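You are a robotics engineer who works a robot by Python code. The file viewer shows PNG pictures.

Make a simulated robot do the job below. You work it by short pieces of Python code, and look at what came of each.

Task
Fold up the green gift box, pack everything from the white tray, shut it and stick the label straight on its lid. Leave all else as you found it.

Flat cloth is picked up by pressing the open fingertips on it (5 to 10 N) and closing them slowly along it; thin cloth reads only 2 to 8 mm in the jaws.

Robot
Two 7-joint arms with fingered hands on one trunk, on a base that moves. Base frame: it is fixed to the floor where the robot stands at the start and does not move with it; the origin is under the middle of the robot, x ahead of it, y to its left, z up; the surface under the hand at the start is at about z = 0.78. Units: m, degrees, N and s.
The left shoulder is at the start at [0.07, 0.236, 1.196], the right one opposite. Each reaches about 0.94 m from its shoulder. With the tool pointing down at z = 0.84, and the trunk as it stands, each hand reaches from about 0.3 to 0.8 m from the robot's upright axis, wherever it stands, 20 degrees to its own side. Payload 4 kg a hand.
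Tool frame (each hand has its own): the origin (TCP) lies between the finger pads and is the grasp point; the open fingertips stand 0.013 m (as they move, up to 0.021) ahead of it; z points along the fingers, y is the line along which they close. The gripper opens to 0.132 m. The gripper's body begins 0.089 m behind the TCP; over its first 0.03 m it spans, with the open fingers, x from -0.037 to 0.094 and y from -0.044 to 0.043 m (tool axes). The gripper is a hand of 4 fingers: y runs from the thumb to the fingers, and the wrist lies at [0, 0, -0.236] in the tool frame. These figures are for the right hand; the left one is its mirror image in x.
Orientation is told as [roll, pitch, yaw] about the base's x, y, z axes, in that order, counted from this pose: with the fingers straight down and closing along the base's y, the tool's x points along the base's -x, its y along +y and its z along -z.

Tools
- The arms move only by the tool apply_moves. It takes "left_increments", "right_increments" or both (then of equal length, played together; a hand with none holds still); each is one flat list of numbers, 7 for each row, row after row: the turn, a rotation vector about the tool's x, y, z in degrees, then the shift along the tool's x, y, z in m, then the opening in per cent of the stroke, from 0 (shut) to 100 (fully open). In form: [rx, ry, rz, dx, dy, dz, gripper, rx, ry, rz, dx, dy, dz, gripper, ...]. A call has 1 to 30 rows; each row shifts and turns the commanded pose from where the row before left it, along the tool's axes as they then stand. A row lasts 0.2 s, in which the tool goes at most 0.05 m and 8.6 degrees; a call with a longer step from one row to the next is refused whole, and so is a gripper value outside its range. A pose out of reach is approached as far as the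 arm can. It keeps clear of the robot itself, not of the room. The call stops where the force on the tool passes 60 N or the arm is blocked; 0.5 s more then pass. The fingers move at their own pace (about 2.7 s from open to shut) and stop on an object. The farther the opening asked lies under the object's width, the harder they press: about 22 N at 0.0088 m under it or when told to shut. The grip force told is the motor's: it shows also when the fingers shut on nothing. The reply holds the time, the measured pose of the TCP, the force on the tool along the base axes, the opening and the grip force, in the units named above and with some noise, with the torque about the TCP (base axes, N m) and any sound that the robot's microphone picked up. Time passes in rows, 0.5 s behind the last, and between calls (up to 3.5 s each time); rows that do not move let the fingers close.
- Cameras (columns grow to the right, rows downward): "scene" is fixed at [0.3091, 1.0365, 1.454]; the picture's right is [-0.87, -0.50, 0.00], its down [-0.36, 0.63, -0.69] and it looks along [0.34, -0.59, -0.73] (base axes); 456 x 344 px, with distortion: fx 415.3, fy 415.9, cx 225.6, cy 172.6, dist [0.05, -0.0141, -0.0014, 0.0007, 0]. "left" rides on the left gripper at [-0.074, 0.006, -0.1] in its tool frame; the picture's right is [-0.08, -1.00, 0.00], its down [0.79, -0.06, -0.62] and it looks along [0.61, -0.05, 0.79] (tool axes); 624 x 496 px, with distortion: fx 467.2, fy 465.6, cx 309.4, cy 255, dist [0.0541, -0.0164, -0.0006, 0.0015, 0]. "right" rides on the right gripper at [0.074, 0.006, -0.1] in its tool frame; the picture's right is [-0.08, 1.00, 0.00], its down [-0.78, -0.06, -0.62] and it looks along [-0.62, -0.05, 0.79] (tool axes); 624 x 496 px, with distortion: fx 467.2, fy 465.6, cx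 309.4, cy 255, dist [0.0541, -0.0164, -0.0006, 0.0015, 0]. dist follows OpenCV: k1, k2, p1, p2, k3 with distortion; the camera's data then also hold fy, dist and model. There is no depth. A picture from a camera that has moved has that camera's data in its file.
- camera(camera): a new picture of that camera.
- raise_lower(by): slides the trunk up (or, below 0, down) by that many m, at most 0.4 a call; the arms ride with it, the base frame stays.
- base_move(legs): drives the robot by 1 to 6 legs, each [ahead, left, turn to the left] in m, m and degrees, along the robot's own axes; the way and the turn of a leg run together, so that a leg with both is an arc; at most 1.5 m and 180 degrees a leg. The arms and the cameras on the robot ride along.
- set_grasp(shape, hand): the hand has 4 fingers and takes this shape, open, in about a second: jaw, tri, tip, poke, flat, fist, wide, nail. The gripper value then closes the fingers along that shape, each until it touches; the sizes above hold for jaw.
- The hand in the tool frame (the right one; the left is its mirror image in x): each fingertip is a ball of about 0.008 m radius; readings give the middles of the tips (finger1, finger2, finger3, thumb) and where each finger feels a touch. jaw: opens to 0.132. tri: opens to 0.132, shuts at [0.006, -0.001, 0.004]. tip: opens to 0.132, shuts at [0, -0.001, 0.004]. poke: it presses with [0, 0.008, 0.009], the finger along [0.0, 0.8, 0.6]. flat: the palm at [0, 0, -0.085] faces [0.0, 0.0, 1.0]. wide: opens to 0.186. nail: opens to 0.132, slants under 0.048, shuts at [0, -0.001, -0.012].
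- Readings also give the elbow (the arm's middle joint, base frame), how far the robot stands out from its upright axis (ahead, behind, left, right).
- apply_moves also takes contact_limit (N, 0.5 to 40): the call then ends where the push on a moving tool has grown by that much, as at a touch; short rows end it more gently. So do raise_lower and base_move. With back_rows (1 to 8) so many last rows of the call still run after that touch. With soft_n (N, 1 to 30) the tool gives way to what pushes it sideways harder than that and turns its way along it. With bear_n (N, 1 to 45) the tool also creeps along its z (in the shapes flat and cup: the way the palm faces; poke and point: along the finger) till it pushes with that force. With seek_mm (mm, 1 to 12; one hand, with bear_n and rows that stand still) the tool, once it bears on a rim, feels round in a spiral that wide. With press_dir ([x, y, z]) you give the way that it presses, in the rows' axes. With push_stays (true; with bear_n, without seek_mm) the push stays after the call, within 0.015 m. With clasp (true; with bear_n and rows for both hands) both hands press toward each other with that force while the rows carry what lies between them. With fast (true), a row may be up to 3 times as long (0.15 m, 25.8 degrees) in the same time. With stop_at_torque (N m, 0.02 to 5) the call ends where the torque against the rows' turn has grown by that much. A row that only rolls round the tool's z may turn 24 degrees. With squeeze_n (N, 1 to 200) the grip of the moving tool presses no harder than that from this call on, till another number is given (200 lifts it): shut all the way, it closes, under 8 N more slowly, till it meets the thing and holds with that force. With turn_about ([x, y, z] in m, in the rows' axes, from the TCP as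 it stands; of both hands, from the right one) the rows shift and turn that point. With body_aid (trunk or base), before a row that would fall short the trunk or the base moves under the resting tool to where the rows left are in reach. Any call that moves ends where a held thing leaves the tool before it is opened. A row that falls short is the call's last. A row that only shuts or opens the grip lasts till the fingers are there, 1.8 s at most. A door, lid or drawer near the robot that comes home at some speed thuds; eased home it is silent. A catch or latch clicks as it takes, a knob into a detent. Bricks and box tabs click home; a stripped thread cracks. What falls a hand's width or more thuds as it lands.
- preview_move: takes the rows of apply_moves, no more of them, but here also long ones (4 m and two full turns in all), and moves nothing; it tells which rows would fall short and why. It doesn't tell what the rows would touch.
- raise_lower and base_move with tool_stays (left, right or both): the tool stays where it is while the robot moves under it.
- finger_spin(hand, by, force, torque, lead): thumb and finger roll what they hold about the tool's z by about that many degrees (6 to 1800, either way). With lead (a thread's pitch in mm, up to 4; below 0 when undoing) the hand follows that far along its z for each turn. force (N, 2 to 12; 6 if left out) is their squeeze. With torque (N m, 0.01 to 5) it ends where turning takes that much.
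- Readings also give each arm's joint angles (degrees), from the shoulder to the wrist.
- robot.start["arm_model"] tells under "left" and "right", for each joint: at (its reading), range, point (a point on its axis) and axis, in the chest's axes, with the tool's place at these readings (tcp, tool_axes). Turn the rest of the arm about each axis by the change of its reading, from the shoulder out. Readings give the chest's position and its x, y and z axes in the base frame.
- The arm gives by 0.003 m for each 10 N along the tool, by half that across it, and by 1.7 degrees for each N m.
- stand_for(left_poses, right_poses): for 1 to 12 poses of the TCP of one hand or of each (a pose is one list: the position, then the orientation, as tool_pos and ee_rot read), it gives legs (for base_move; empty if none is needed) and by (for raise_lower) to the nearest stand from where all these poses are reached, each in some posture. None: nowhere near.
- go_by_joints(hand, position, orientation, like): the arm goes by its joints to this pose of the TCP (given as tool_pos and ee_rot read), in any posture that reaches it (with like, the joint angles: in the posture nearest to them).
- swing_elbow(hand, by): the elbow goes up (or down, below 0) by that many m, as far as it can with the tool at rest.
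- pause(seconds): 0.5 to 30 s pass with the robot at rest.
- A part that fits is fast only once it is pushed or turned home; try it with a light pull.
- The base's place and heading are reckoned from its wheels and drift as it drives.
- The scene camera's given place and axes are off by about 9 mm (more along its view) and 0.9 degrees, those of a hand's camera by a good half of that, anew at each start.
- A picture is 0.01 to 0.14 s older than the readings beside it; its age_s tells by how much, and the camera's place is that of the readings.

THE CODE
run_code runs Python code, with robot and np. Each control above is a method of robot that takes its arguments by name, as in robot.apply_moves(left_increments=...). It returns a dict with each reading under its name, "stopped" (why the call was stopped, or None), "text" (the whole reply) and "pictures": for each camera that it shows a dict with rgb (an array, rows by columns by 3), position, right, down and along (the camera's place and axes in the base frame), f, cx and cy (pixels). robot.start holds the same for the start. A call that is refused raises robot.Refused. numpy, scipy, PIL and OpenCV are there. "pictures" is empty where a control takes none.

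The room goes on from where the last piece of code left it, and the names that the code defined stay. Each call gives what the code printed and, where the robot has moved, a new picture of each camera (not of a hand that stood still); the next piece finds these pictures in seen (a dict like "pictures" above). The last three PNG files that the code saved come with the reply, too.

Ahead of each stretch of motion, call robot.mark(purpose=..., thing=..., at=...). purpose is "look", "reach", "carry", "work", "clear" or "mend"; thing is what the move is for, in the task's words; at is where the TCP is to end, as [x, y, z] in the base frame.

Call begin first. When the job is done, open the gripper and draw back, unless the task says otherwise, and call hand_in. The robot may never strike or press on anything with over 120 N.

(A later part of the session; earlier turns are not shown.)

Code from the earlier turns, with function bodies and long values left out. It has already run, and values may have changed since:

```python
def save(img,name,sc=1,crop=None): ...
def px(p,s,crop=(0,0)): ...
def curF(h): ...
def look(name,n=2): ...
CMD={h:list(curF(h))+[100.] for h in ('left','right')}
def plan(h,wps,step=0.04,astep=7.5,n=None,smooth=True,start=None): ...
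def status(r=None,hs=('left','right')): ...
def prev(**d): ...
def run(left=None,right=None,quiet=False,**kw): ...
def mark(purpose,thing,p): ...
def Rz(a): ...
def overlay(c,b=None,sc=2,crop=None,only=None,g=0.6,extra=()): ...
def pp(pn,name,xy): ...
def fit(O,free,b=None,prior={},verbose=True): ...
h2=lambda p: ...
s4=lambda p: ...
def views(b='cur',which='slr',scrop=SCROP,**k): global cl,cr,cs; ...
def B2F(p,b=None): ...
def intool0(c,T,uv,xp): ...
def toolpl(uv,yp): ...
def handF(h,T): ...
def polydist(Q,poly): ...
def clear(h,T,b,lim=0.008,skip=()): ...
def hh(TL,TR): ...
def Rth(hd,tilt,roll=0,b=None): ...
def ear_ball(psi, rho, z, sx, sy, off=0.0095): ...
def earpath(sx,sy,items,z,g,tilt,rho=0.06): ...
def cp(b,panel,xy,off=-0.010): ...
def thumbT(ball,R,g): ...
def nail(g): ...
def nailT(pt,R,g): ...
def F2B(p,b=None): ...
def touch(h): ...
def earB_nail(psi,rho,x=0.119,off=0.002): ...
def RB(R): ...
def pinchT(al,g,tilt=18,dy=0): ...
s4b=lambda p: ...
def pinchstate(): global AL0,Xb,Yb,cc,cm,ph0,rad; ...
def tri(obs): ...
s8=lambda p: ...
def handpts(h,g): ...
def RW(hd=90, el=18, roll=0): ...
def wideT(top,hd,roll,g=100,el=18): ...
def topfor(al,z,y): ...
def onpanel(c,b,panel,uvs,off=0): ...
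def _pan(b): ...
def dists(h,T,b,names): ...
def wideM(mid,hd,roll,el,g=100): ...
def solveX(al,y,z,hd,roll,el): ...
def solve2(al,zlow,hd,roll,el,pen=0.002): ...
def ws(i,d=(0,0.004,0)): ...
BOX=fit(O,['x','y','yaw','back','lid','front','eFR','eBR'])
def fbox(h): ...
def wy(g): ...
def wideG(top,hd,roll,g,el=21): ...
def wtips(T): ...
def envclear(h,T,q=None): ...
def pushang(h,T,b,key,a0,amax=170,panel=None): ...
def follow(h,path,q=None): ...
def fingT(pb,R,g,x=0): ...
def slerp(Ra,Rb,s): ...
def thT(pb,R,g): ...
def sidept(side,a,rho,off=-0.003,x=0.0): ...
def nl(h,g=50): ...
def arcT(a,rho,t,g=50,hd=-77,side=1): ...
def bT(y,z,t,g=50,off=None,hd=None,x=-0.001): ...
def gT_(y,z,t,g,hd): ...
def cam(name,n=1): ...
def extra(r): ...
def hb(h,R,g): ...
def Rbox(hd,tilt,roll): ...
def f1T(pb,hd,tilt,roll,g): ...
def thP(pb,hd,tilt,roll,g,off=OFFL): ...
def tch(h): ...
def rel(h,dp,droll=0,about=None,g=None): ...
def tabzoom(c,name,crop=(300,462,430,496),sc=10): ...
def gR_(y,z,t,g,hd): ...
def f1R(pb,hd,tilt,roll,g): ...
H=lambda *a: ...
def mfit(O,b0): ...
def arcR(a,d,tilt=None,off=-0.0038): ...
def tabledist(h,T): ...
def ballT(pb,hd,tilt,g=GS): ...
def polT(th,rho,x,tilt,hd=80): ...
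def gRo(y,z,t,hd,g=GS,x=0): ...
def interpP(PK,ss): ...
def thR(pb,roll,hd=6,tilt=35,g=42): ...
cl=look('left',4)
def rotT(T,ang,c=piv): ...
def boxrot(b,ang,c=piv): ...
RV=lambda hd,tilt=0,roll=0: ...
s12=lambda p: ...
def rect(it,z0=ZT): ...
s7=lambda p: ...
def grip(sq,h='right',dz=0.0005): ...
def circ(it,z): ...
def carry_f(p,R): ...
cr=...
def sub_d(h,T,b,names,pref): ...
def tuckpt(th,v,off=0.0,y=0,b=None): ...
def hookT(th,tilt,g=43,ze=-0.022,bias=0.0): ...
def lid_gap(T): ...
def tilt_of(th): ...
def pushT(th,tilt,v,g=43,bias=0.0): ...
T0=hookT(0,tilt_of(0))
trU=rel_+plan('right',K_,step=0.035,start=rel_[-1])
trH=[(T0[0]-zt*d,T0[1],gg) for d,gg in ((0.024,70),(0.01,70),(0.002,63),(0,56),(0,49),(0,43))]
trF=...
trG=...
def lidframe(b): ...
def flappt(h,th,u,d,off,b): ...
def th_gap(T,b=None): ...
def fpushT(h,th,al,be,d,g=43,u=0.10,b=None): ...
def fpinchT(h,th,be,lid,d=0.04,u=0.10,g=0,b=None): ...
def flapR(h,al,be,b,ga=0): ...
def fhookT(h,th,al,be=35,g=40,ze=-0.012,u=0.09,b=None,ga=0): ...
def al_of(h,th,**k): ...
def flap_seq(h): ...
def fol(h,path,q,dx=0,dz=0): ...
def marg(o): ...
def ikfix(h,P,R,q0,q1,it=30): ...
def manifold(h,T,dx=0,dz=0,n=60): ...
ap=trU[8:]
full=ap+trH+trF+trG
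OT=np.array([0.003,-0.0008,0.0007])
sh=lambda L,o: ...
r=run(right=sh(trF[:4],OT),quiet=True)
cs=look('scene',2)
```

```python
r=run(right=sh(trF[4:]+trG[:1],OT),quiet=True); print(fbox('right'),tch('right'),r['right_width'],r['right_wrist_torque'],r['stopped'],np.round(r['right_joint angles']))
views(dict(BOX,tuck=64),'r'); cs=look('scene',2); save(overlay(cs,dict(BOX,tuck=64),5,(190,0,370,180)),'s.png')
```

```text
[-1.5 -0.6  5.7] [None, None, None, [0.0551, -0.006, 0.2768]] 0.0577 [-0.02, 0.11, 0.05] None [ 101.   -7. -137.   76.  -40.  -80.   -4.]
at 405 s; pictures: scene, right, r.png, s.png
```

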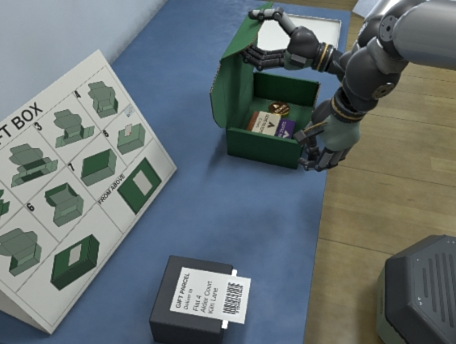

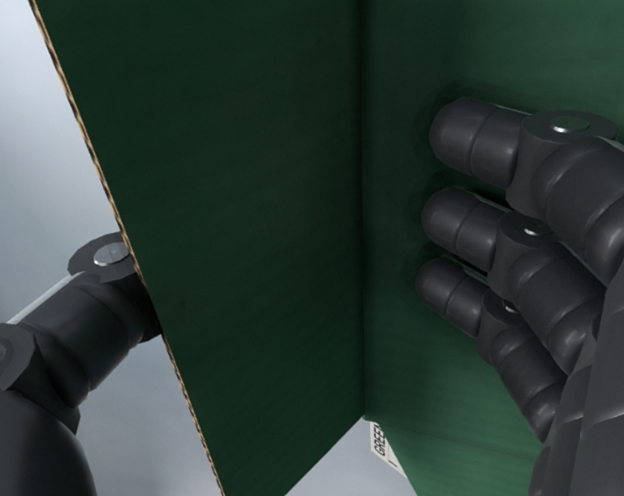

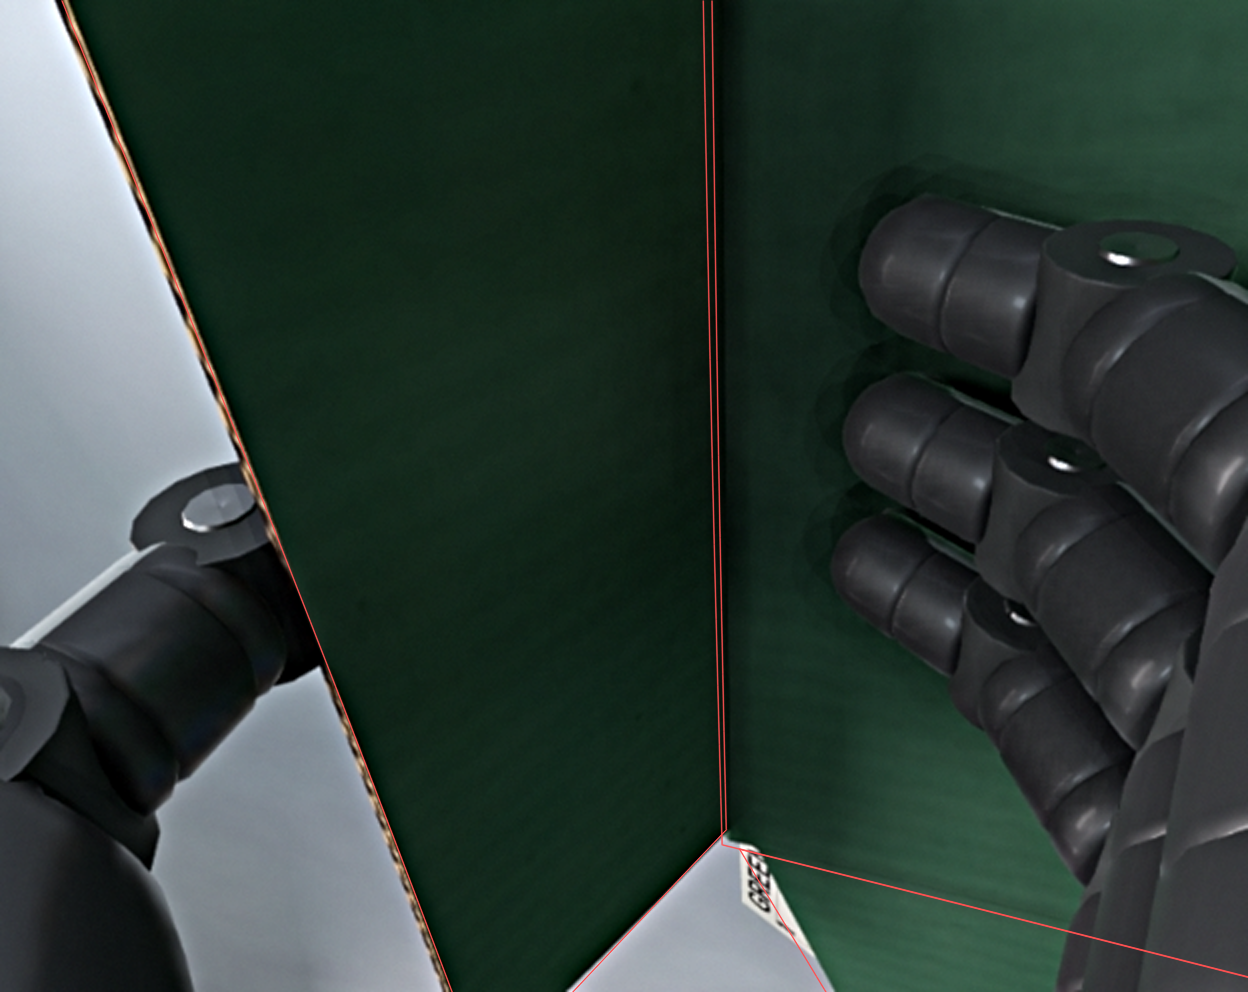

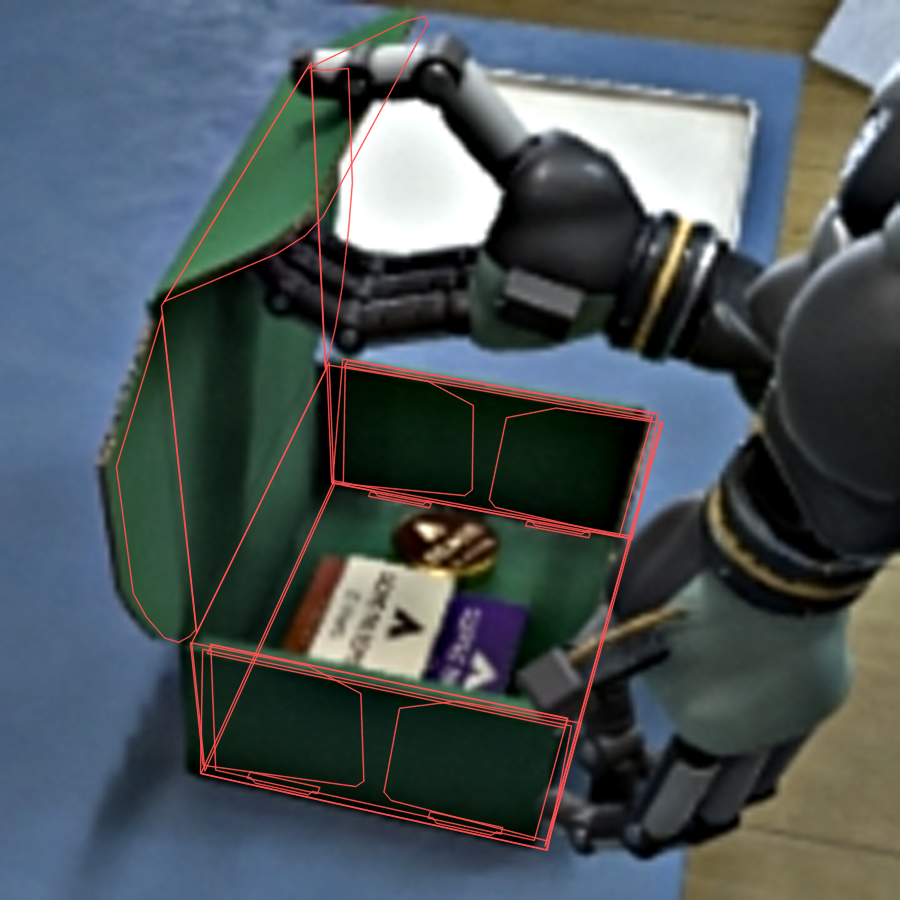

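```python
OT2=OT+[0.003,0,0]
r=run(right=sh(trG[1:],OT2),quiet=True); print(fbox('right'),tch('right'),r['right_width'],r['right_wrist_torque'],r['stopped'],np.round(r['right_joint angles']))
views(dict(BOX,tuck=120),'r'); cs=look('scene',2); save(overlay(cs,dict(BOX,tuck=120),5,(190,0,370,180)),'s.png')
```

```text
[-1.2 -1.8  6.6] [None, None, None, [0.061, -0.0049, 0.2235]] 0.062 [0.08, -0.05, 0.01] None [  97.   -4. -132.   80.  -43.  -80.   -6.]
at 409 s; pictures: scene, right, r.png, s.png
```

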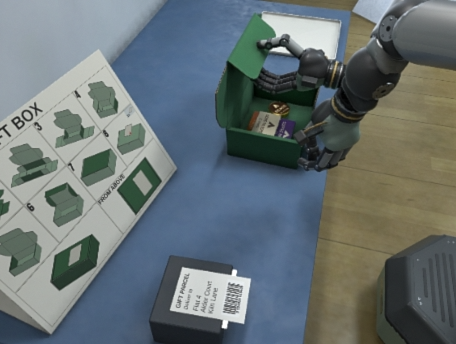

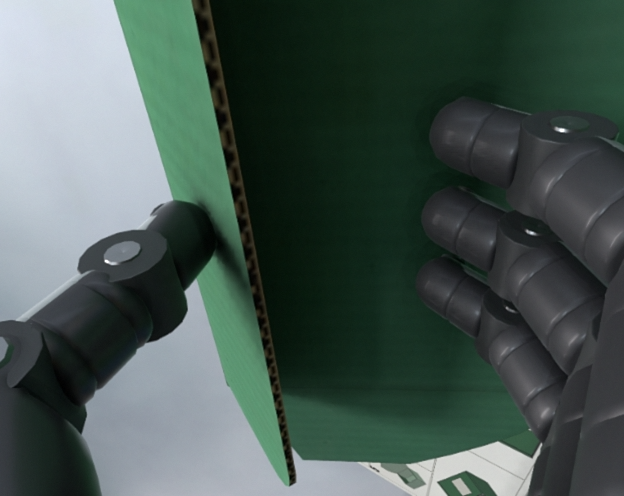

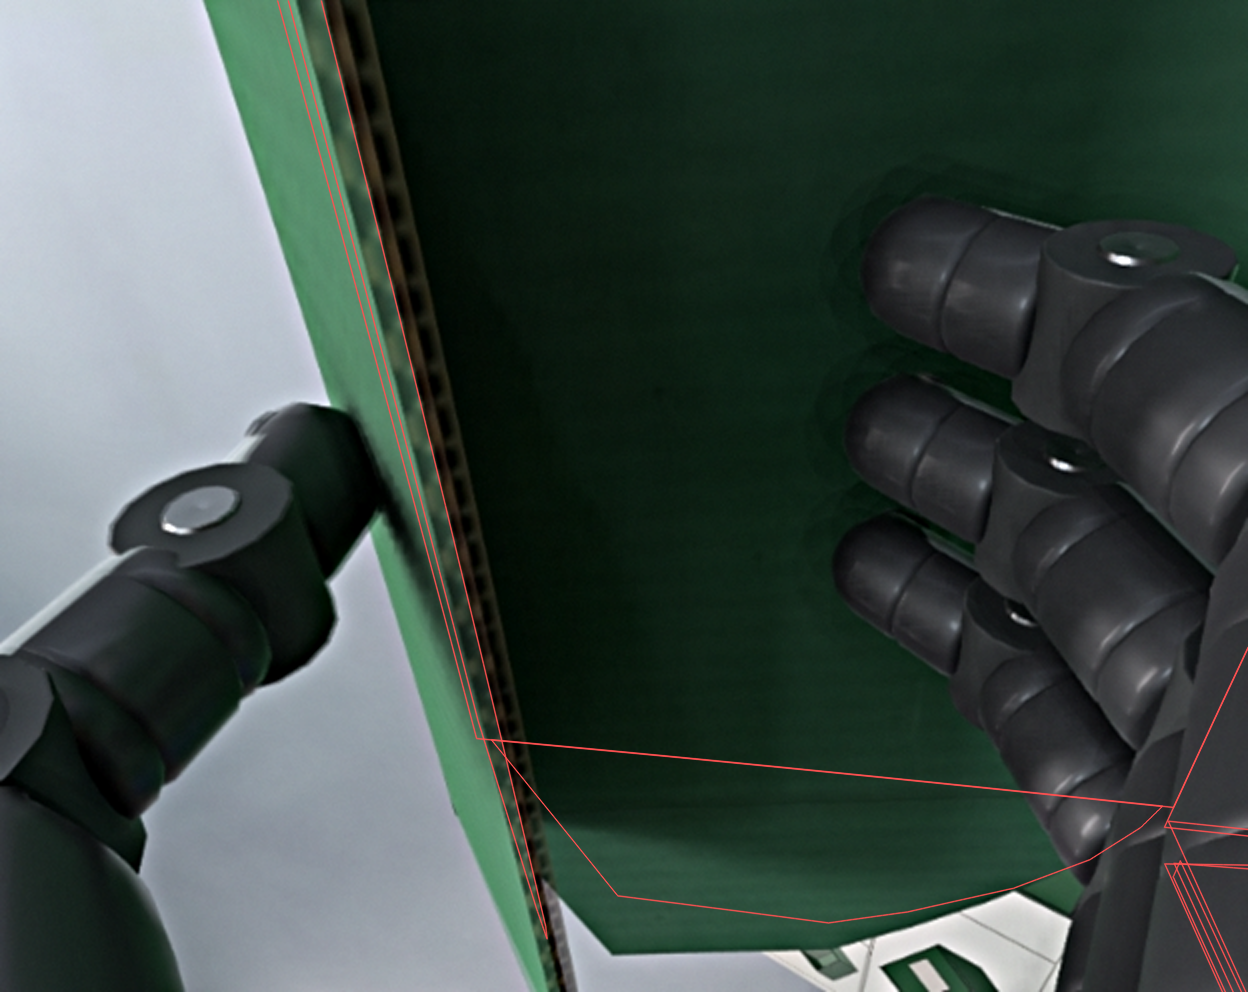

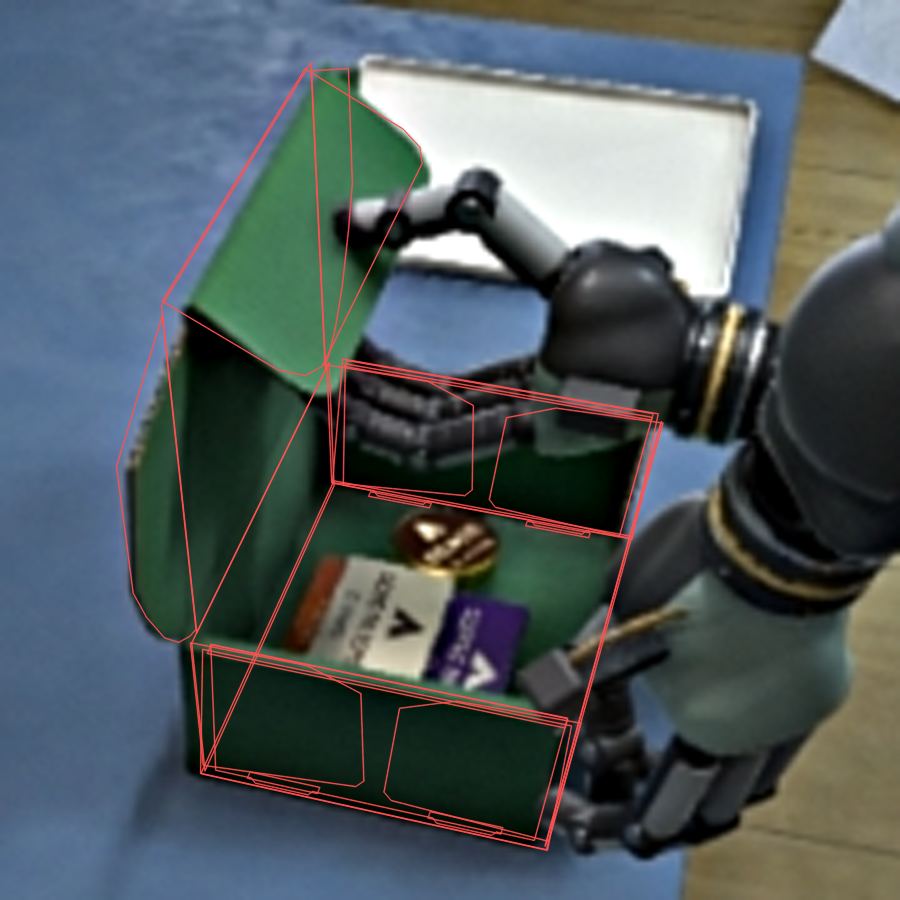

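```python
BOX.update(x=BOX['x']+0.005,yaw=BOX['yaw']-0.3); Xb=Rz(BOX['yaw'])[:,0]; Yb=Rz(BOX['yaw'])[:,1]
SL,SR=flap_seq('left'),flap_seq('right')
def preT(T,d=0.055,g=64,out=0.0): return (T[0]-T[1][:,2]*d+T[1][:,1]*out,T[1],g)
relT=sh([pushT(th,t,v) for th,t,v in ((108,90,0.057),(94,88,0.06),(80,86,0.063),(68,84,0.067))],OT)
pe=relT[-1]; PRr=preT(SR[0][2]); PRl=preT(SL[0][2])
tRr=relT+plan('right',[(pe[0]+[-0.03,-0.01,0.004],slerp(pe[1],PRr[1],0.12),50),(B2F((0.01,-0.095,0.235)),slerp(pe[1],PRr[1],0.55),64),PRr],start=pe,step=0.03,astep=8)
pl,Rl,_=CMD['left']
tLl=plan('left',[(B2F((-0.04,0.2,0.17)),slerp(Rl,PRl[1],0.55),64),PRl],n=len(tRr))
bt=dict(BOX,tuck=60)
oR=follow('right',tRr+[s[2] for s in SR]); oL=follow('left',tLl+[s[2] for s in SL])
for i,(TL,T) in enumerate(zip(tLl+[s[2] for s in SL],tRr+[s[2] for s in SR])):
    n=len(tRr)
    print(i,clear('right',T,bt,0.015) if 3<i<n else '',clear('left',TL,bt,0.015) if i<n else '',hh(TL,T),oR[i][0].round().astype(int).tolist(),oL[i][0].round().astype(int).tolist(),'%.3f %.3f'%(oR[i][1],oL[i][1]))
print(len(tRr)); prev(left=tLl,right=tRr)
```

```text
0  [] thprox-sidebox 113 [98, -2, -129, 82, -43, -77, -9] [112, 47, -119, 102, -56, 4, -84] 0.000 0.000
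1  [] thprox-sidebox 112 [99, 1, -124, 85, -44, -76, -12] [110, 49, -117, 102, -57, 2, -89] 0.000 0.000
2  [] thprox-sidebox 113 [99, 3, -120, 87, -45, -74, -15] [109, 50, -114, 103, -57, 0, -93] 0.000 0.000
3  [] thprox-sidebox 115 [100, 6, -116, 87, -46, -72, -19] [108, 50, -112, 103, -57, -2, -98] 0.000 0.000
4 ['tuck:thtip 9i'] [] thprox-sidebox 123 [103, 8, -119, 95, -45, -72, -22] [107, 51, -110, 103, -57, -3, -103] 0.000 0.000
5 [] [] thprox-sidebox 136 [109, 9, -126, 100, -39, -69, -27] [106, 52, -109, 103, -56, -4, -108] 0.000 0.000
6 [] [] thprox-sidebox 152 [115, 9, -135, 104, -29, -65, -35] [105, 52, -107, 103, -55, -5, -113] 0.000 0.000
7 [] [] thprox-sidebox 172 [118, 13, -139, 107, -15, -62, -53] [104, 53, -106, 102, -54, -6, -118] 0.000 0.000
8 [] [] thprox-thmid 190 [117, 19, -140, 109, -3, -58, -73] [103, 53, -105, 101, -53, -6, -123] 0.000 0.000
9 [] [] thprox-thdist 195 [116, 26, -138, 111, 2, -52, -89] [103, 53, -104, 101, -51, -6, -129] 0.000 0.000
10 [] [] thmid-thtip 197 [115, 32, -137, 111, 2, -45, -100] [102, 53, -103, 99, -49, -6, -134] 0.000 0.000
11 [] [] thmid-thtip 198 [114, 36, -133, 111, -1, -39, -110] [101, 53, -103, 98, -47, -6, -139] 0.000 0.000
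12 [] [] thdist-thtip 198 [113, 40, -130, 109, -5, -32, -118] [101, 52, -103, 96, -45, -5, -145] 0.000 0.000
13 [] [] thtip-thtip 199 [112, 42, -127, 107, -10, -26, -125] [101, 51, -103, 94, -43, -4, -150] 0.000 0.000
14 [] [] thtip-thtip 200 [111, 42, -124, 103, -14, -19, -132] [101, 49, -104, 91, -40, -2, -154] 0.000 0.000
15 [] [] thtip-thtip 202 [111, 42, -122, 99, -18, -13, -138] [101, 47, -105, 88, -37, 0, -159] 0.000 0.000
16 ['dR:f1tip 12i'] [] thtip-thtip 205 [110, 40, -121, 93, -22, -7, -145] [102, 45, -107, 84, -34, 3, -163] 0.000 0.000
17 ['dR:f2tip 8i'] ['dL:f2tip 8i'] thtip-thtip 210 [110, 37, -122, 87, -25, -2, -152] [107, 42, -117, 81, -26, 8, -163] 0.000 0.000
18   thtip-thtip 191 [104, 30, -121, 77, -22, 0, -153] [102, 34, -118, 71, -22, 9, -162] 0.000 0.000
19   thprox-thprox 182 [104, 30, -119, 80, -27, -8, -147] [103, 34, -118, 75, -24, 1, -157] 0.000 0.000
20   thprox-thprox 169 [104, 28, -117, 81, -32, -15, -141] [103, 33, -118, 79, -28, -7, -151] 0.000 0.000
21   thprox-thprox 156 [104, 26, -115, 82, -39, -21, -135] [103, 32, -116, 81, -33, -14, -145] 0.000 0.000
22   thprox-thprox 142 [103, 23, -113, 81, -46, -25, -128] [103, 30, -114, 82, -39, -20, -138] 0.000 0.000
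23   thprox-thprox 129 [102, 20, -110, 79, -53, -29, -121] [102, 27, -112, 81, -45, -25, -132] 0.000 0.000
24   thprox-thprox 115 [101, 16, -108, 77, -59, -32, -115] [101, 24, -110, 80, -51, -29, -125] 0.000 0.000
25   wrist-wrist 79 [100, 13, -106, 73, -65, -34, -111] [101, 22, -108, 78, -56, -32, -120] 0.000 0.000
26   wrist-wrist 81 [100, 15, -105, 78, -67, -35, -108] [101, 24, -107, 83, -59, -33, -118] 0.000 0.000
27   wrist-wrist 75 [100, 15, -105, 79, -67, -35, -108] [101, 24, -106, 84, -59, -34, -119] 0.000 0.000
28   wrist-wrist 70 [100, 15, -105, 80, -67, -35, -108] [100, 24, -105, 85, -59, -34, -119] 0.000 0.000
29   wrist-wrist 68 [100, 15, -105, 80, -66, -35, -109] [100, 24, -105, 85, -58, -34, -120] 0.000 0.000
30   wrist-wrist 63 [100, 15, -104, 79, -66, -35, -110] [100, 24, -104, 84, -58, -34, -121] 0.000 0.000
31   wrist-wrist 80 [100, 16, -104, 81, -66, -36, -110] [99, 25, -104, 86, -58, -35, -121] 0.000 0.000
32   wrist-wrist 80 [98, 18, -107, 89, -64, -48, -104] [98, 29, -107, 94, -51, -47, -120] 0.000 0.000
33   wrist-wrist 80 [96, 19, -109, 94, -62, -60, -100] [96, 31, -112, 101, -40, -58, -123] 0.000 0.000
34   wrist-wrist 80 [93, 18, -113, 97, -58, -72, -99] [99, 30, -125, 104, -21, -68, -127] 0.000 0.000
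35   wrist-wrist 80 [92, 16, -119, 98, -52, -83, -96] [104, 21, -142, 104, -5, -76, -124] 0.000 0.000
36   wrist-wrist 80 [90, 12, -126, 95, -48, -92, -92] [101, 8, -146, 99, -46, -85, -75] 0.000 0.000
37   wrist-wrist 80 [88, 9, -130, 92, -47, -97, -89] [94, 6, -142, 93, -65, -93, -59] 0.000 0.000
18
18 rows: every row is in reach
left fingertips at the last pose, as now bent (base frame): [[0.663, 0.425, 1.009], [0.657, 0.439, 0.987], [0.633, 0.429, 0.974], [0.648, 0.432, 0.993]]
right fingertips at the last pose, as now bent (base frame): [[0.753, 0.108, 1.006], [0.742, 0.098, 0.989], [0.73, 0.09, 0.971], [0.69, 0.152, 0.994]]
at 412 s; pictures: scene, right
```

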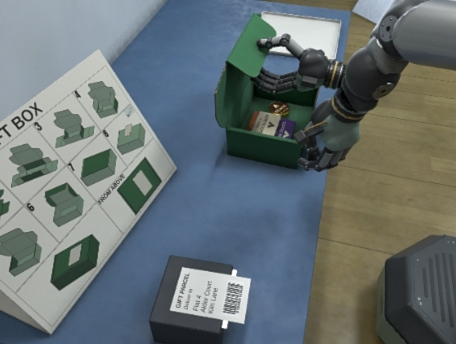

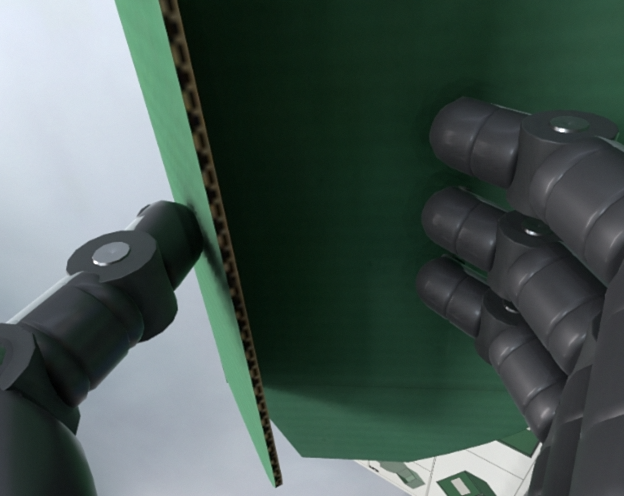

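```python
PRr=preT(SR[0][2],0.066,70,0.004); PRl=preT(SL[0][2],0.066,70,0.004)
tRr=relT+plan('right',[(pe[0]+[-0.03,-0.01,0.004],slerp(pe[1],PRr[1],0.12),50),(B2F((0.005,-0.095,0.238)),slerp(pe[1],PRr[1],0.55),70),PRr],start=pe,step=0.03,astep=8)
tLl=plan('left',[(B2F((-0.045,0.2,0.17)),slerp(Rl,PRl[1],0.55),70),PRl],n=len(tRr))
print([clear('right',T,bt,0.012) for T in tRr[4:]],[clear('left',T,bt,0.012) for T in tLl])
mark('clear','tuck flap of the lid',tRr[4][0]); r=run(left=tLl[:5],right=tRr[:5],quiet=True)
mark('reach','dust flaps of the lid',SR[0][2][0]); r=run(left=tLl[5:],right=tRr[5:])
views(bt,'lr'); cs=look('scene',4); save(overlay(cs,bt,5,(190,0,370,180)),'s.png')
```

```text
[['tuck:thtip 8i'], [], [], [], [], [], [], [], [], [], [], [], [], []] [[], [], [], [], [], [], [], [], [], [], [], [], [], [], [], [], [], []]
left p [0.0807 0.1824 0.2158] err [-0.0003 -0.0051 -0.0025] 0.9deg F [-0.5  1.  -1.1] w 0.091 gf 0.0 q [112, 42, -123, 83, -23, 9, -159]
right p [ 0.0632 -0.1465  0.2179] err [-0.0029  0.0003 -0.0004] 0.1deg F [-0.2  0.1 -0.7] w 0.0907 gf 0.1 q [122, 33, -140, 92, -14, 0, -142]
t 416.8 stopped None ["left joints allow a turn about the tool's z of: [20.0, -360.0]", "right joints allow a turn about the tool's z of: [360.0, -30.0]"]
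at 417 s; pictures: scene, right, left, l.png, r.png, s.png
```

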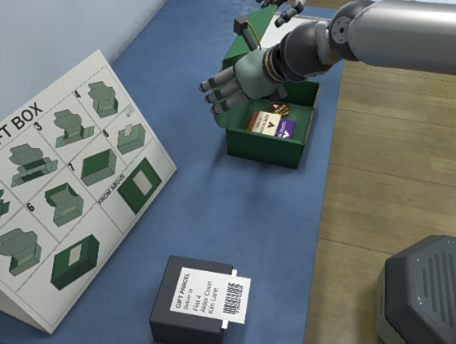

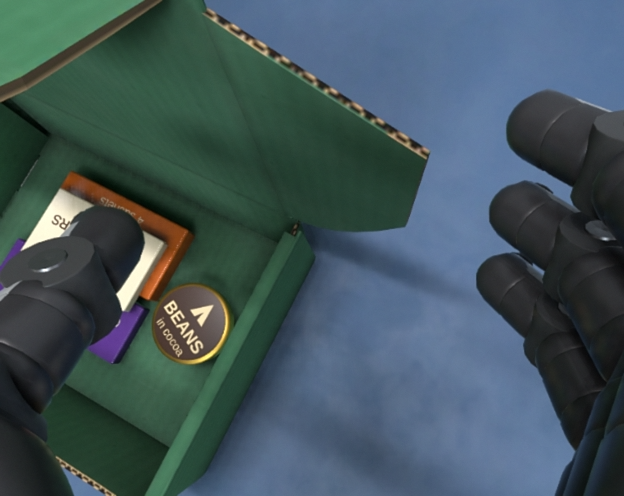

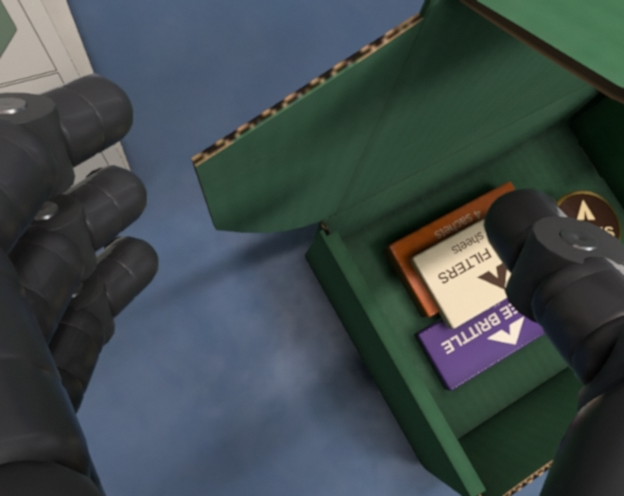

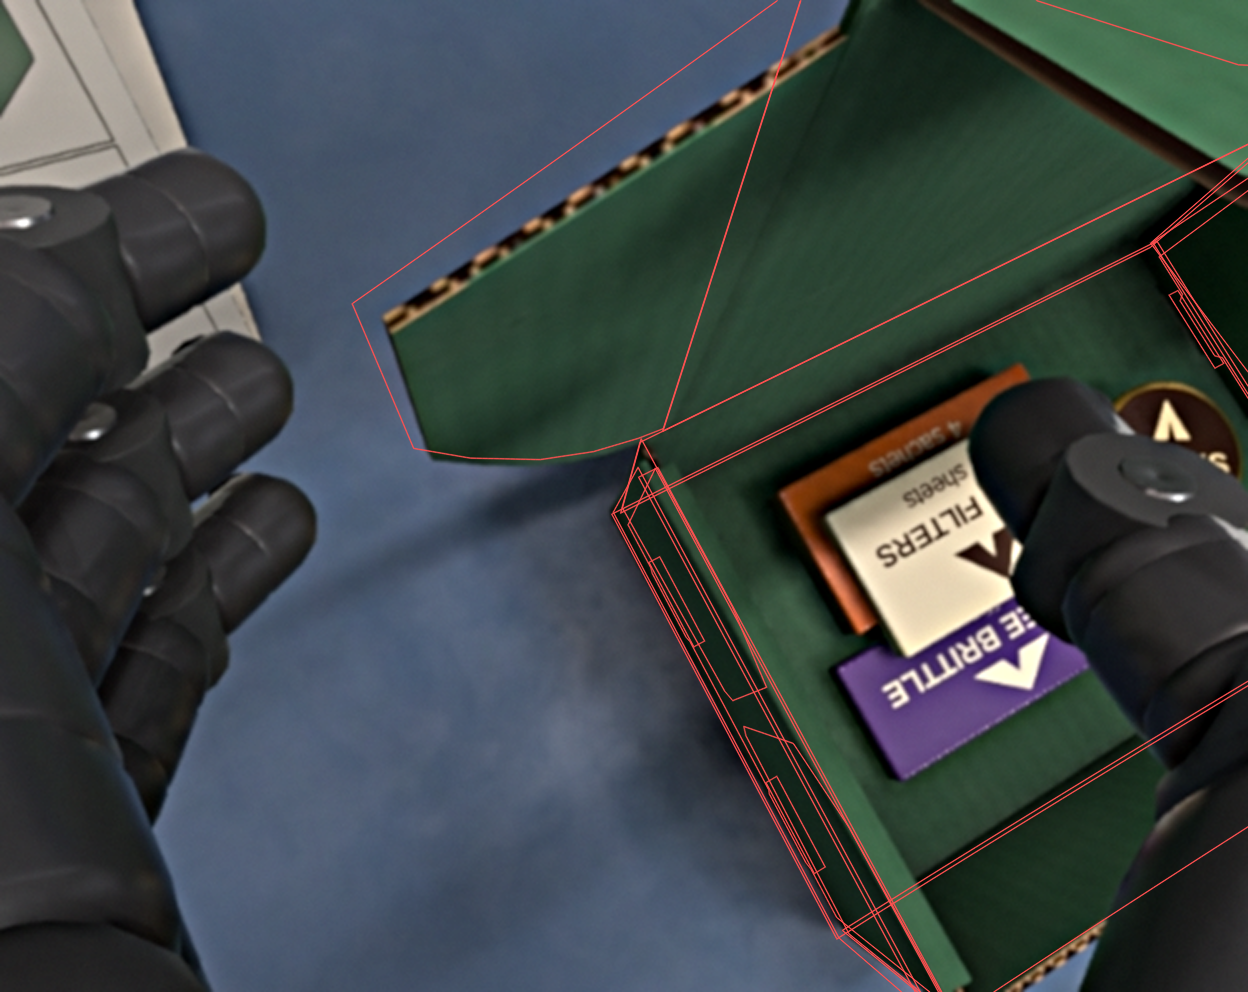

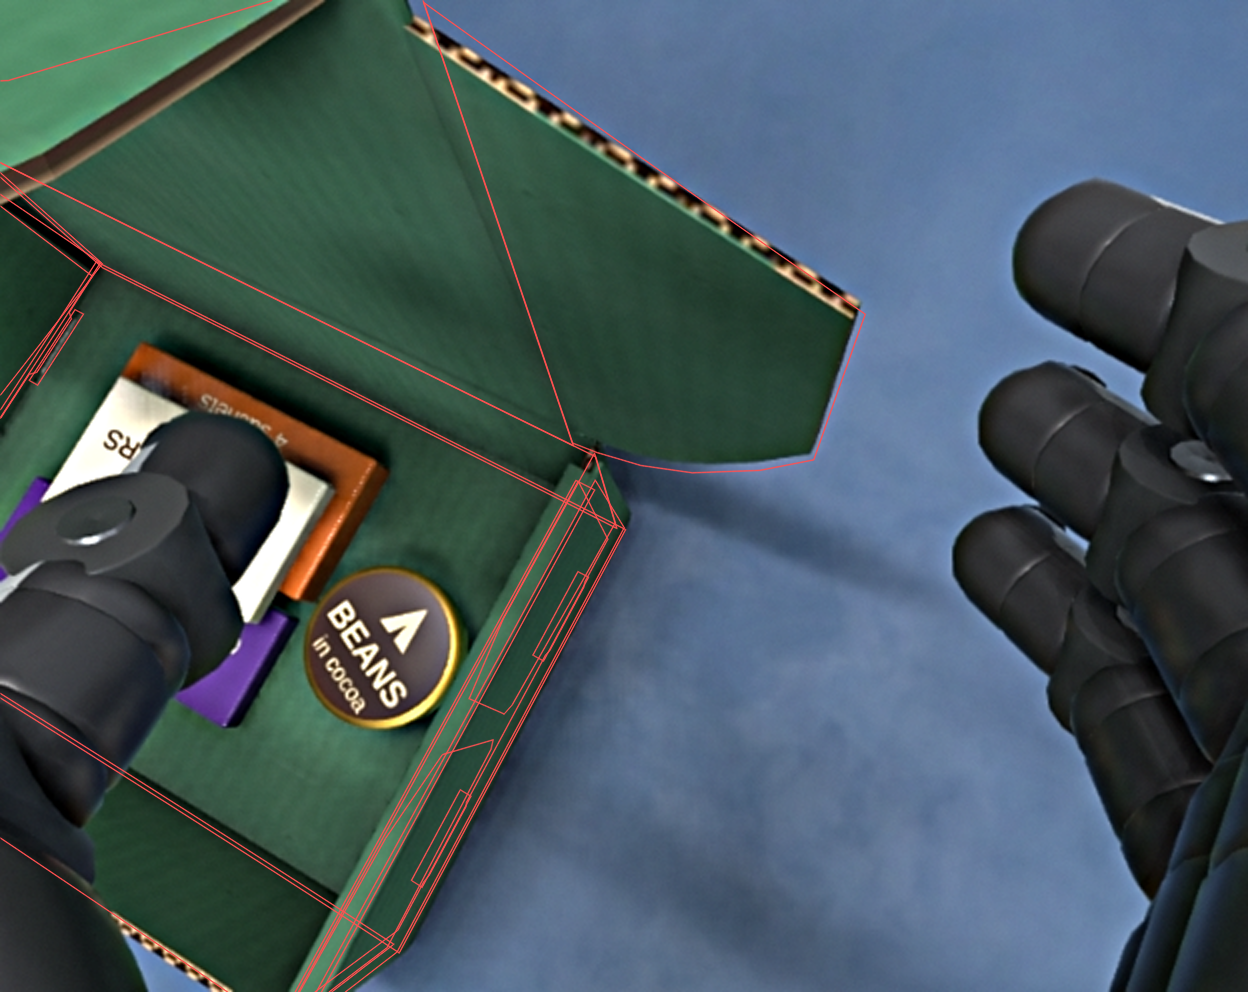

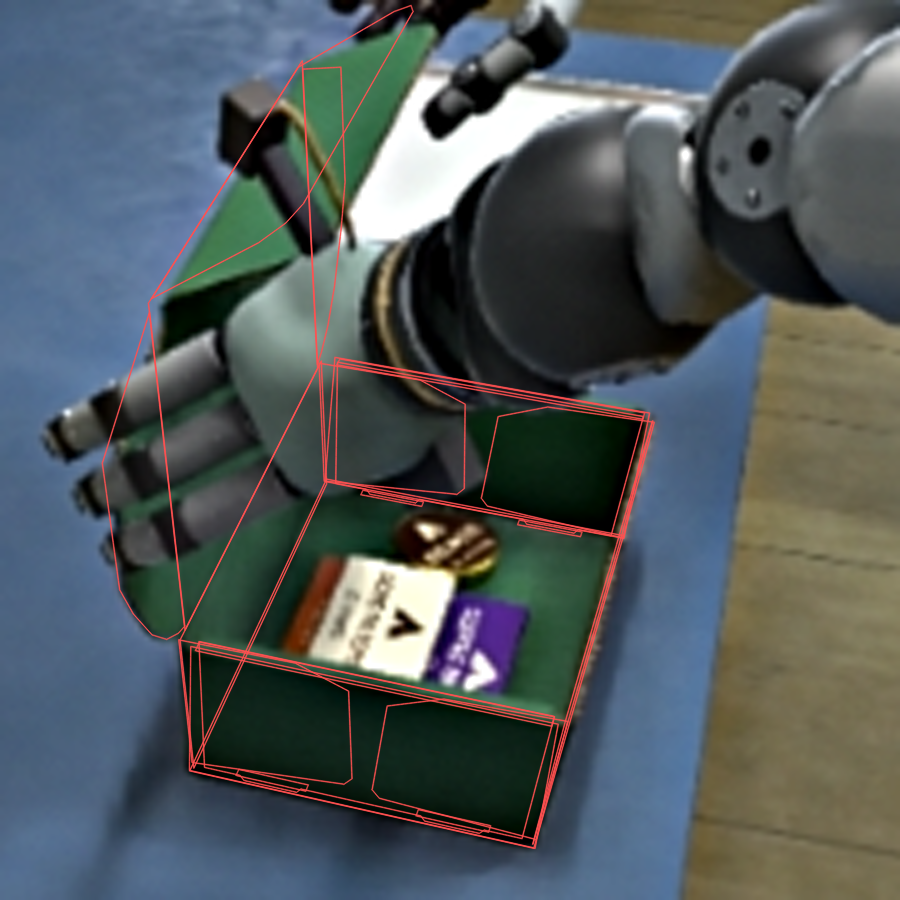

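```python
OL=[(cl,'dL',(0.2904,0.1832),h2((391,335))),(cl,'dL',(0.2301,0.1832),h2((433,459))),(cl,'dL',(0.318,0.1165),h2((848,38))),(cl,'base',(0.0835,0.129),h2((614,515))),(cl,'mL',(-0.081,0.2125),h2((968,980))),(cl,'mL',(0.081,0.2125),h2((677,463))),
(cl,'tuck',((0.3914,0.09),(0.3914,-0.09)),h2((1248,207))),(cl,'base',((0.083,0.1),(0.083,-0.1)),h2((1150,248)))]
OR=[(cr,'dR',(0.2904,-0.1832),h2((853,318))),(cr,'dR',(0.2301,-0.1832),h2((812,453))),(cr,'dR',(0.318,-0.1165),h2((408,30))),(cr,'base',(0.0835,-0.129),h2((629,517))),(cr,'mR',(0.081,-0.2125),h2((570,465))),
(cr,'tuck',((0.3914,0.09),(0.3914,-0.09)),h2((0,205))),(cr,'base',(0.083,0.118),h2((100,272))),(cr,'base',((-0.083,0.1),(-0.083,-0.1)),h2((335,890)))]
b0=dict(BOX,tuck=70)
bL=fit(OL,['x','y','yaw','lid','tuck'],b0); bR=fit(OR,['x','y','yaw','lid','tuck'],b0); bJ=fit(OL+OR,['x','y','yaw','lid','tuck','back'],b0,prior={'back':(84,1)})
for nm,b_ in (('L',bL),('R',bR),('J',bJ),('old',b0)): print(nm,flappt('left',0,0.09,0.0675,0,b_).round(4),flappt('right',0,0.09,0.0675,0,b_).round(4))
save(overlay(cl,bJ,2),'l.png'); save(overlay(cr,bJ,2),'r.png'); save(overlay(cs,bJ,5,(190,0,370,180)),'s.png')
```

```text
{'x': 0.0053, 'y': 0.0203, 'yaw': -2.3, 'lid': 2.2, 'tuck': 47.7} res [1.3 1.1 7.7 0.9 6.2 1.7 0.  1.9]
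{'x': 0.0064, 'y': 0.0221, 'yaw': -1.2, 'lid': 2.6, 'tuck': 50.9} res [0.6 1.  3.2 3.5 1.4 0.  4.1 3.2]
{'x': 0.007, 'y': 0.0217, 'yaw': -1.9, 'lid': 4.6, 'tuck': 48.0, 'back': 82.7} res [ 8.1  5.   6.3  3.7  6.4  5.3 10.7  4.5  7.3  3.5  3.6  5.6  3.6  6.9
  6.7  3.8]
L [0.1082 0.1996 0.165 ] [ 0.0937 -0.1665  0.165 ]
R [0.1054 0.2033 0.165 ] [ 0.0977 -0.1631  0.165 ]
J [0.109  0.2016 0.1648] [ 0.0969 -0.1646  0.1648]
old [0.1135 0.202  0.1647] [ 0.0972 -0.164   0.1647]
at 417 s; pictures: l.png, r.png, s.png
```

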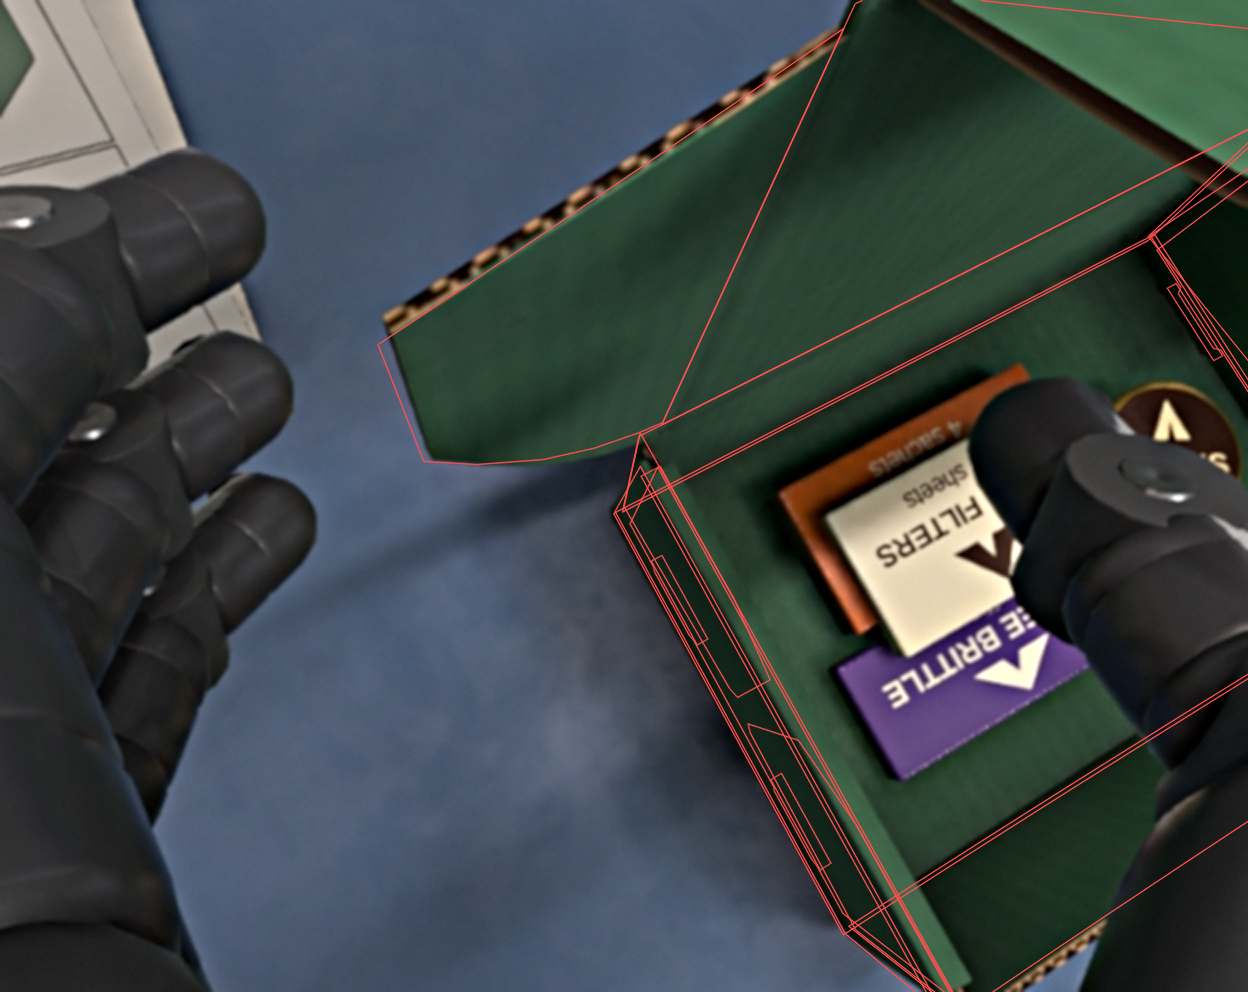

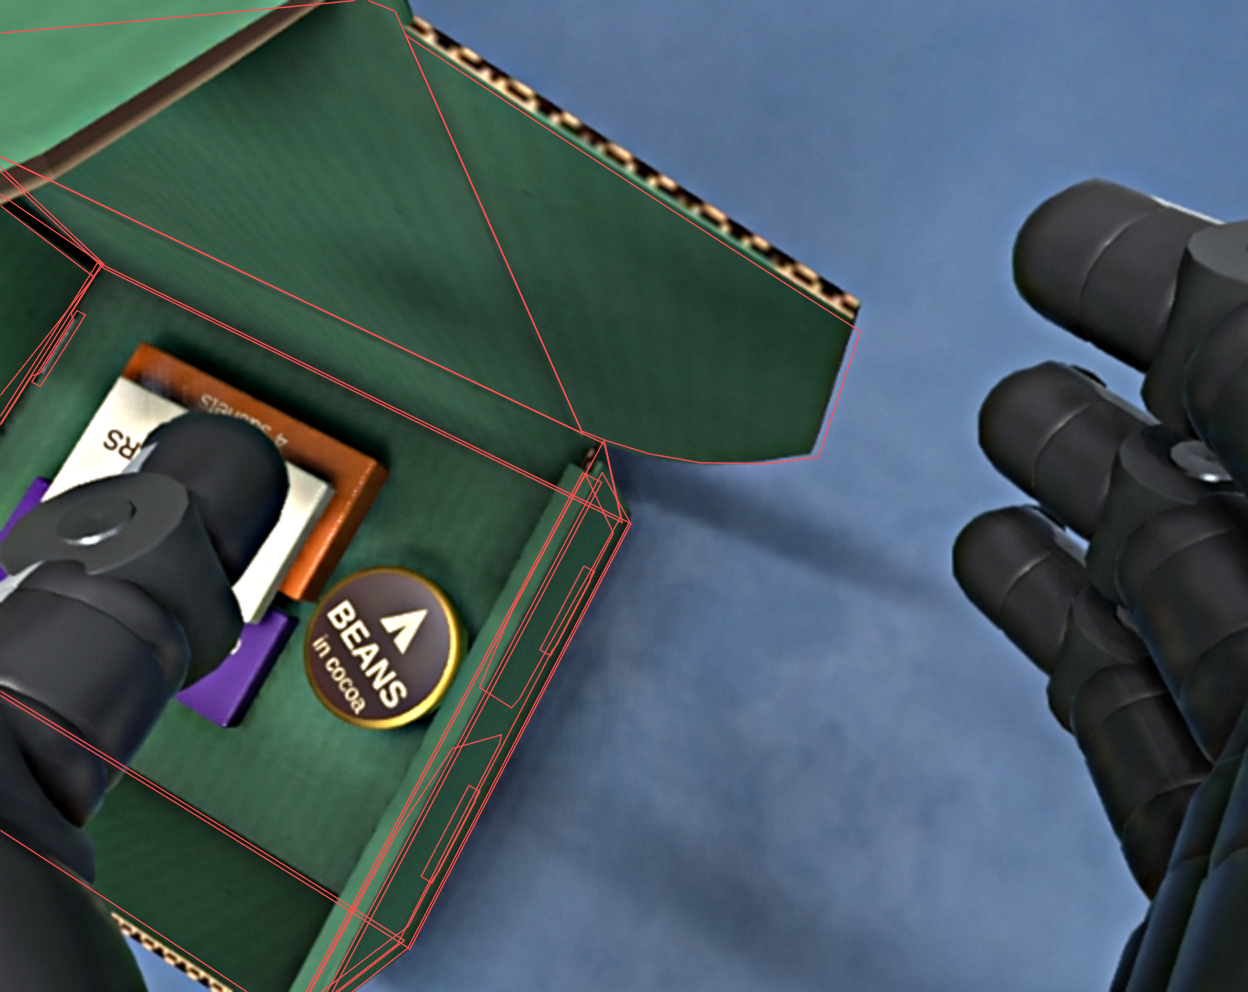

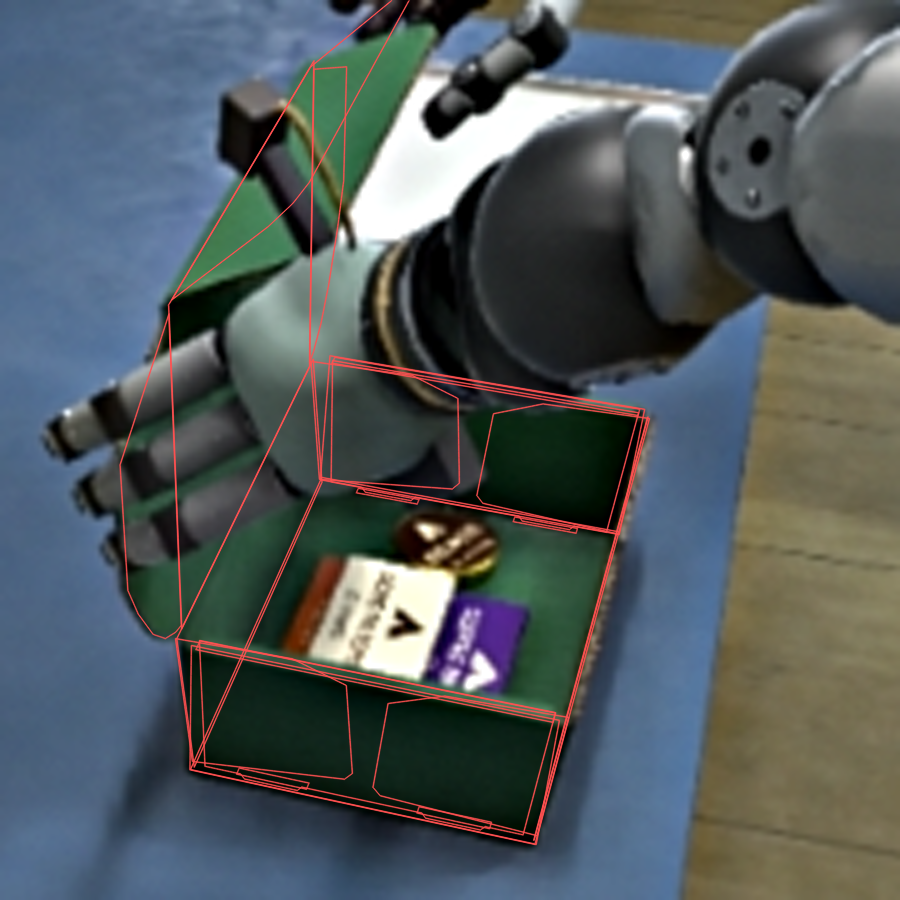

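```python
BOX.update(x=0.006,y=0.0212,yaw=-1.8,back=84,lid=2.4,tuck=69); Xb=Rz(BOX['yaw'])[:,0]; Yb=Rz(BOX['yaw'])[:,1]
b_=fit([(cl,'tuck',((0.322,0.1104),(0.376,0.1104)),h2((1248,207))),(cr,'tuck',((0.322,-0.1104),(0.376,-0.1104)),h2((0,205))),(cs,'tuck',(0.388,-0.102),px((435,35),5,(190,0)))],['tuck'],BOX); BOX['tuck']=b_['tuck']
for h in ('left','right'): CMD[h]=list(curF(h))+[70]
BE=33; U0=0.085
def flap_seq(h):
    kw=dict(be=BE,u=U0)
    S=[(th,0,fhookT(h,th,al_of(h,th,**kw),**kw)) for th in (0,8,16,24,32,40,48,55)]
    S+=[(th,0,fpushT(h,th,al,BE,d,g,u=0.094)) for th,al,d,g in ((64,-10,0.050,36),(73,-9,0.048,31),(82,-8,0.046,25),(90,-7,0.044,19),(97,-7,0.042,13))]
    S+=[(97,l,fpinchT(h,97,BE,BOX['lid']+l,d=0.042,u=0.094)) for l in (0,6,12,18,24,30,36,41)]
    return S
SL,SR=flap_seq('left'),flap_seq('right')
for (th,l,TL),(_,_,TR) in zip(SL,SR):
    b_=dict(BOX,dL=th,dR=th,lid=BOX['lid']+l); print(th,l,F2B(TL[0]).round(3),clear('left',TL,b_,0.015),hh(TL,TR))
def hookin(h,T):
    z=T[1][:,2]; y=T[1][:,1]
    return [(T[0]-z*d+y*o,T[1],g) for d,o,g in ((0.045,0.004,70),(0.026,0.004,70),(0.011,0.003,68),(0.003,0.002,61),(0,0.001,54),(0,0,47),(0,0,40))]
for T in hookin('left',SL[0][2]): print(clear('left',T,BOX,0.012))
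```

```text
{'tuck': 65.2} res [2.2 3.  2.4]
0 0 [0.103 0.137 0.172] ['lid:thtip 1i', 'dL:f3dist -0o'] thtip-thtip 192
8 0 [0.099 0.137 0.173] ['lid:thtip 1i', 'dL:f3dist -0o'] thprox-thprox 183
16 0 [0.095 0.136 0.173] ['lid:thtip 1i', 'dL:f3dist -0o'] thprox-thprox 170
24 0 [0.091 0.135 0.173] ['lid:thtip 1i', 'dL:f3dist -0o'] thprox-thprox 156
32 0 [0.087 0.133 0.173] ['lid:thtip 1i', 'dL:f3dist -0o'] thprox-thprox 143
40 0 [0.083 0.131 0.174] ['lid:thtip 1i', 'tuck:palm 14i', 'dL:f3dist -0o'] thprox-thprox 129
48 0 [0.08  0.127 0.174] ['lid:thtip 1i', 'tuck:palm 13i', 'dL:f3dist -0o'] wrist-wrist 113
55 0 [0.077 0.123 0.174] ['lid:thtip 1i', 'tuck:palm 13i', 'dL:f3dist -0o'] wrist-wrist 76
64 0 [0.061 0.121 0.174] ['dL:f3dist 0o'] wrist-wrist 77
73 0 [0.056 0.115 0.174] ['dL:f3tip 0o'] wrist-wrist 72
82 0 [0.053 0.11  0.174] ['dL:f3tip -0o'] wrist-wrist 69
90 0 [0.052 0.106 0.174] ['dL:f3tip 0o'] wrist-wrist 67
97 0 [0.052 0.103 0.174] ['dL:f2tip 0o'] wrist-wrist 61
97 0 [0.052 0.111 0.174] ['dL:f3tip -0o'] wrist-wrist 78
97 6 [0.041 0.111 0.17 ] ['dL:f1tip -0o'] wrist-wrist 78
97 12 [0.032 0.111 0.164] ['dL:f3tip -0o'] wrist-wrist 78
97 18 [0.023 0.111 0.157] ['dL:thtip -0i'] wrist-wrist 78
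97 24 [0.015 0.111 0.15 ] ['dL:f2tip -0o'] wrist-wrist 78
97 30 [0.007 0.111 0.141] ['dL:f1tip -0o'] wrist-wrist 78
97 36 [0.001 0.111 0.132] ['dL:f1tip -0o'] wrist-wrist 78
97 41 [-0.004  0.111  0.124] ['front:palm 7o', 'eFL:f3prox 7o', 'sL:f3prox 4o', 'mL:f3prox 5o', 'iL:f3prox 7i', 'dL:thtip -0i'] wrist-wrist 78
[]
['dL:f3tip 12o']
[]
['lid:thtip 9i', 'dL:f3dist 10o']
['lid:thtip 5i', 'dL:f3dist 7o']
['lid:thtip 3i', 'dL:f3dist 3o']
['lid:thtip 1i', 'dL:f3dist -0o']
at 417 s; pictures: none, as the robot has not moved
```

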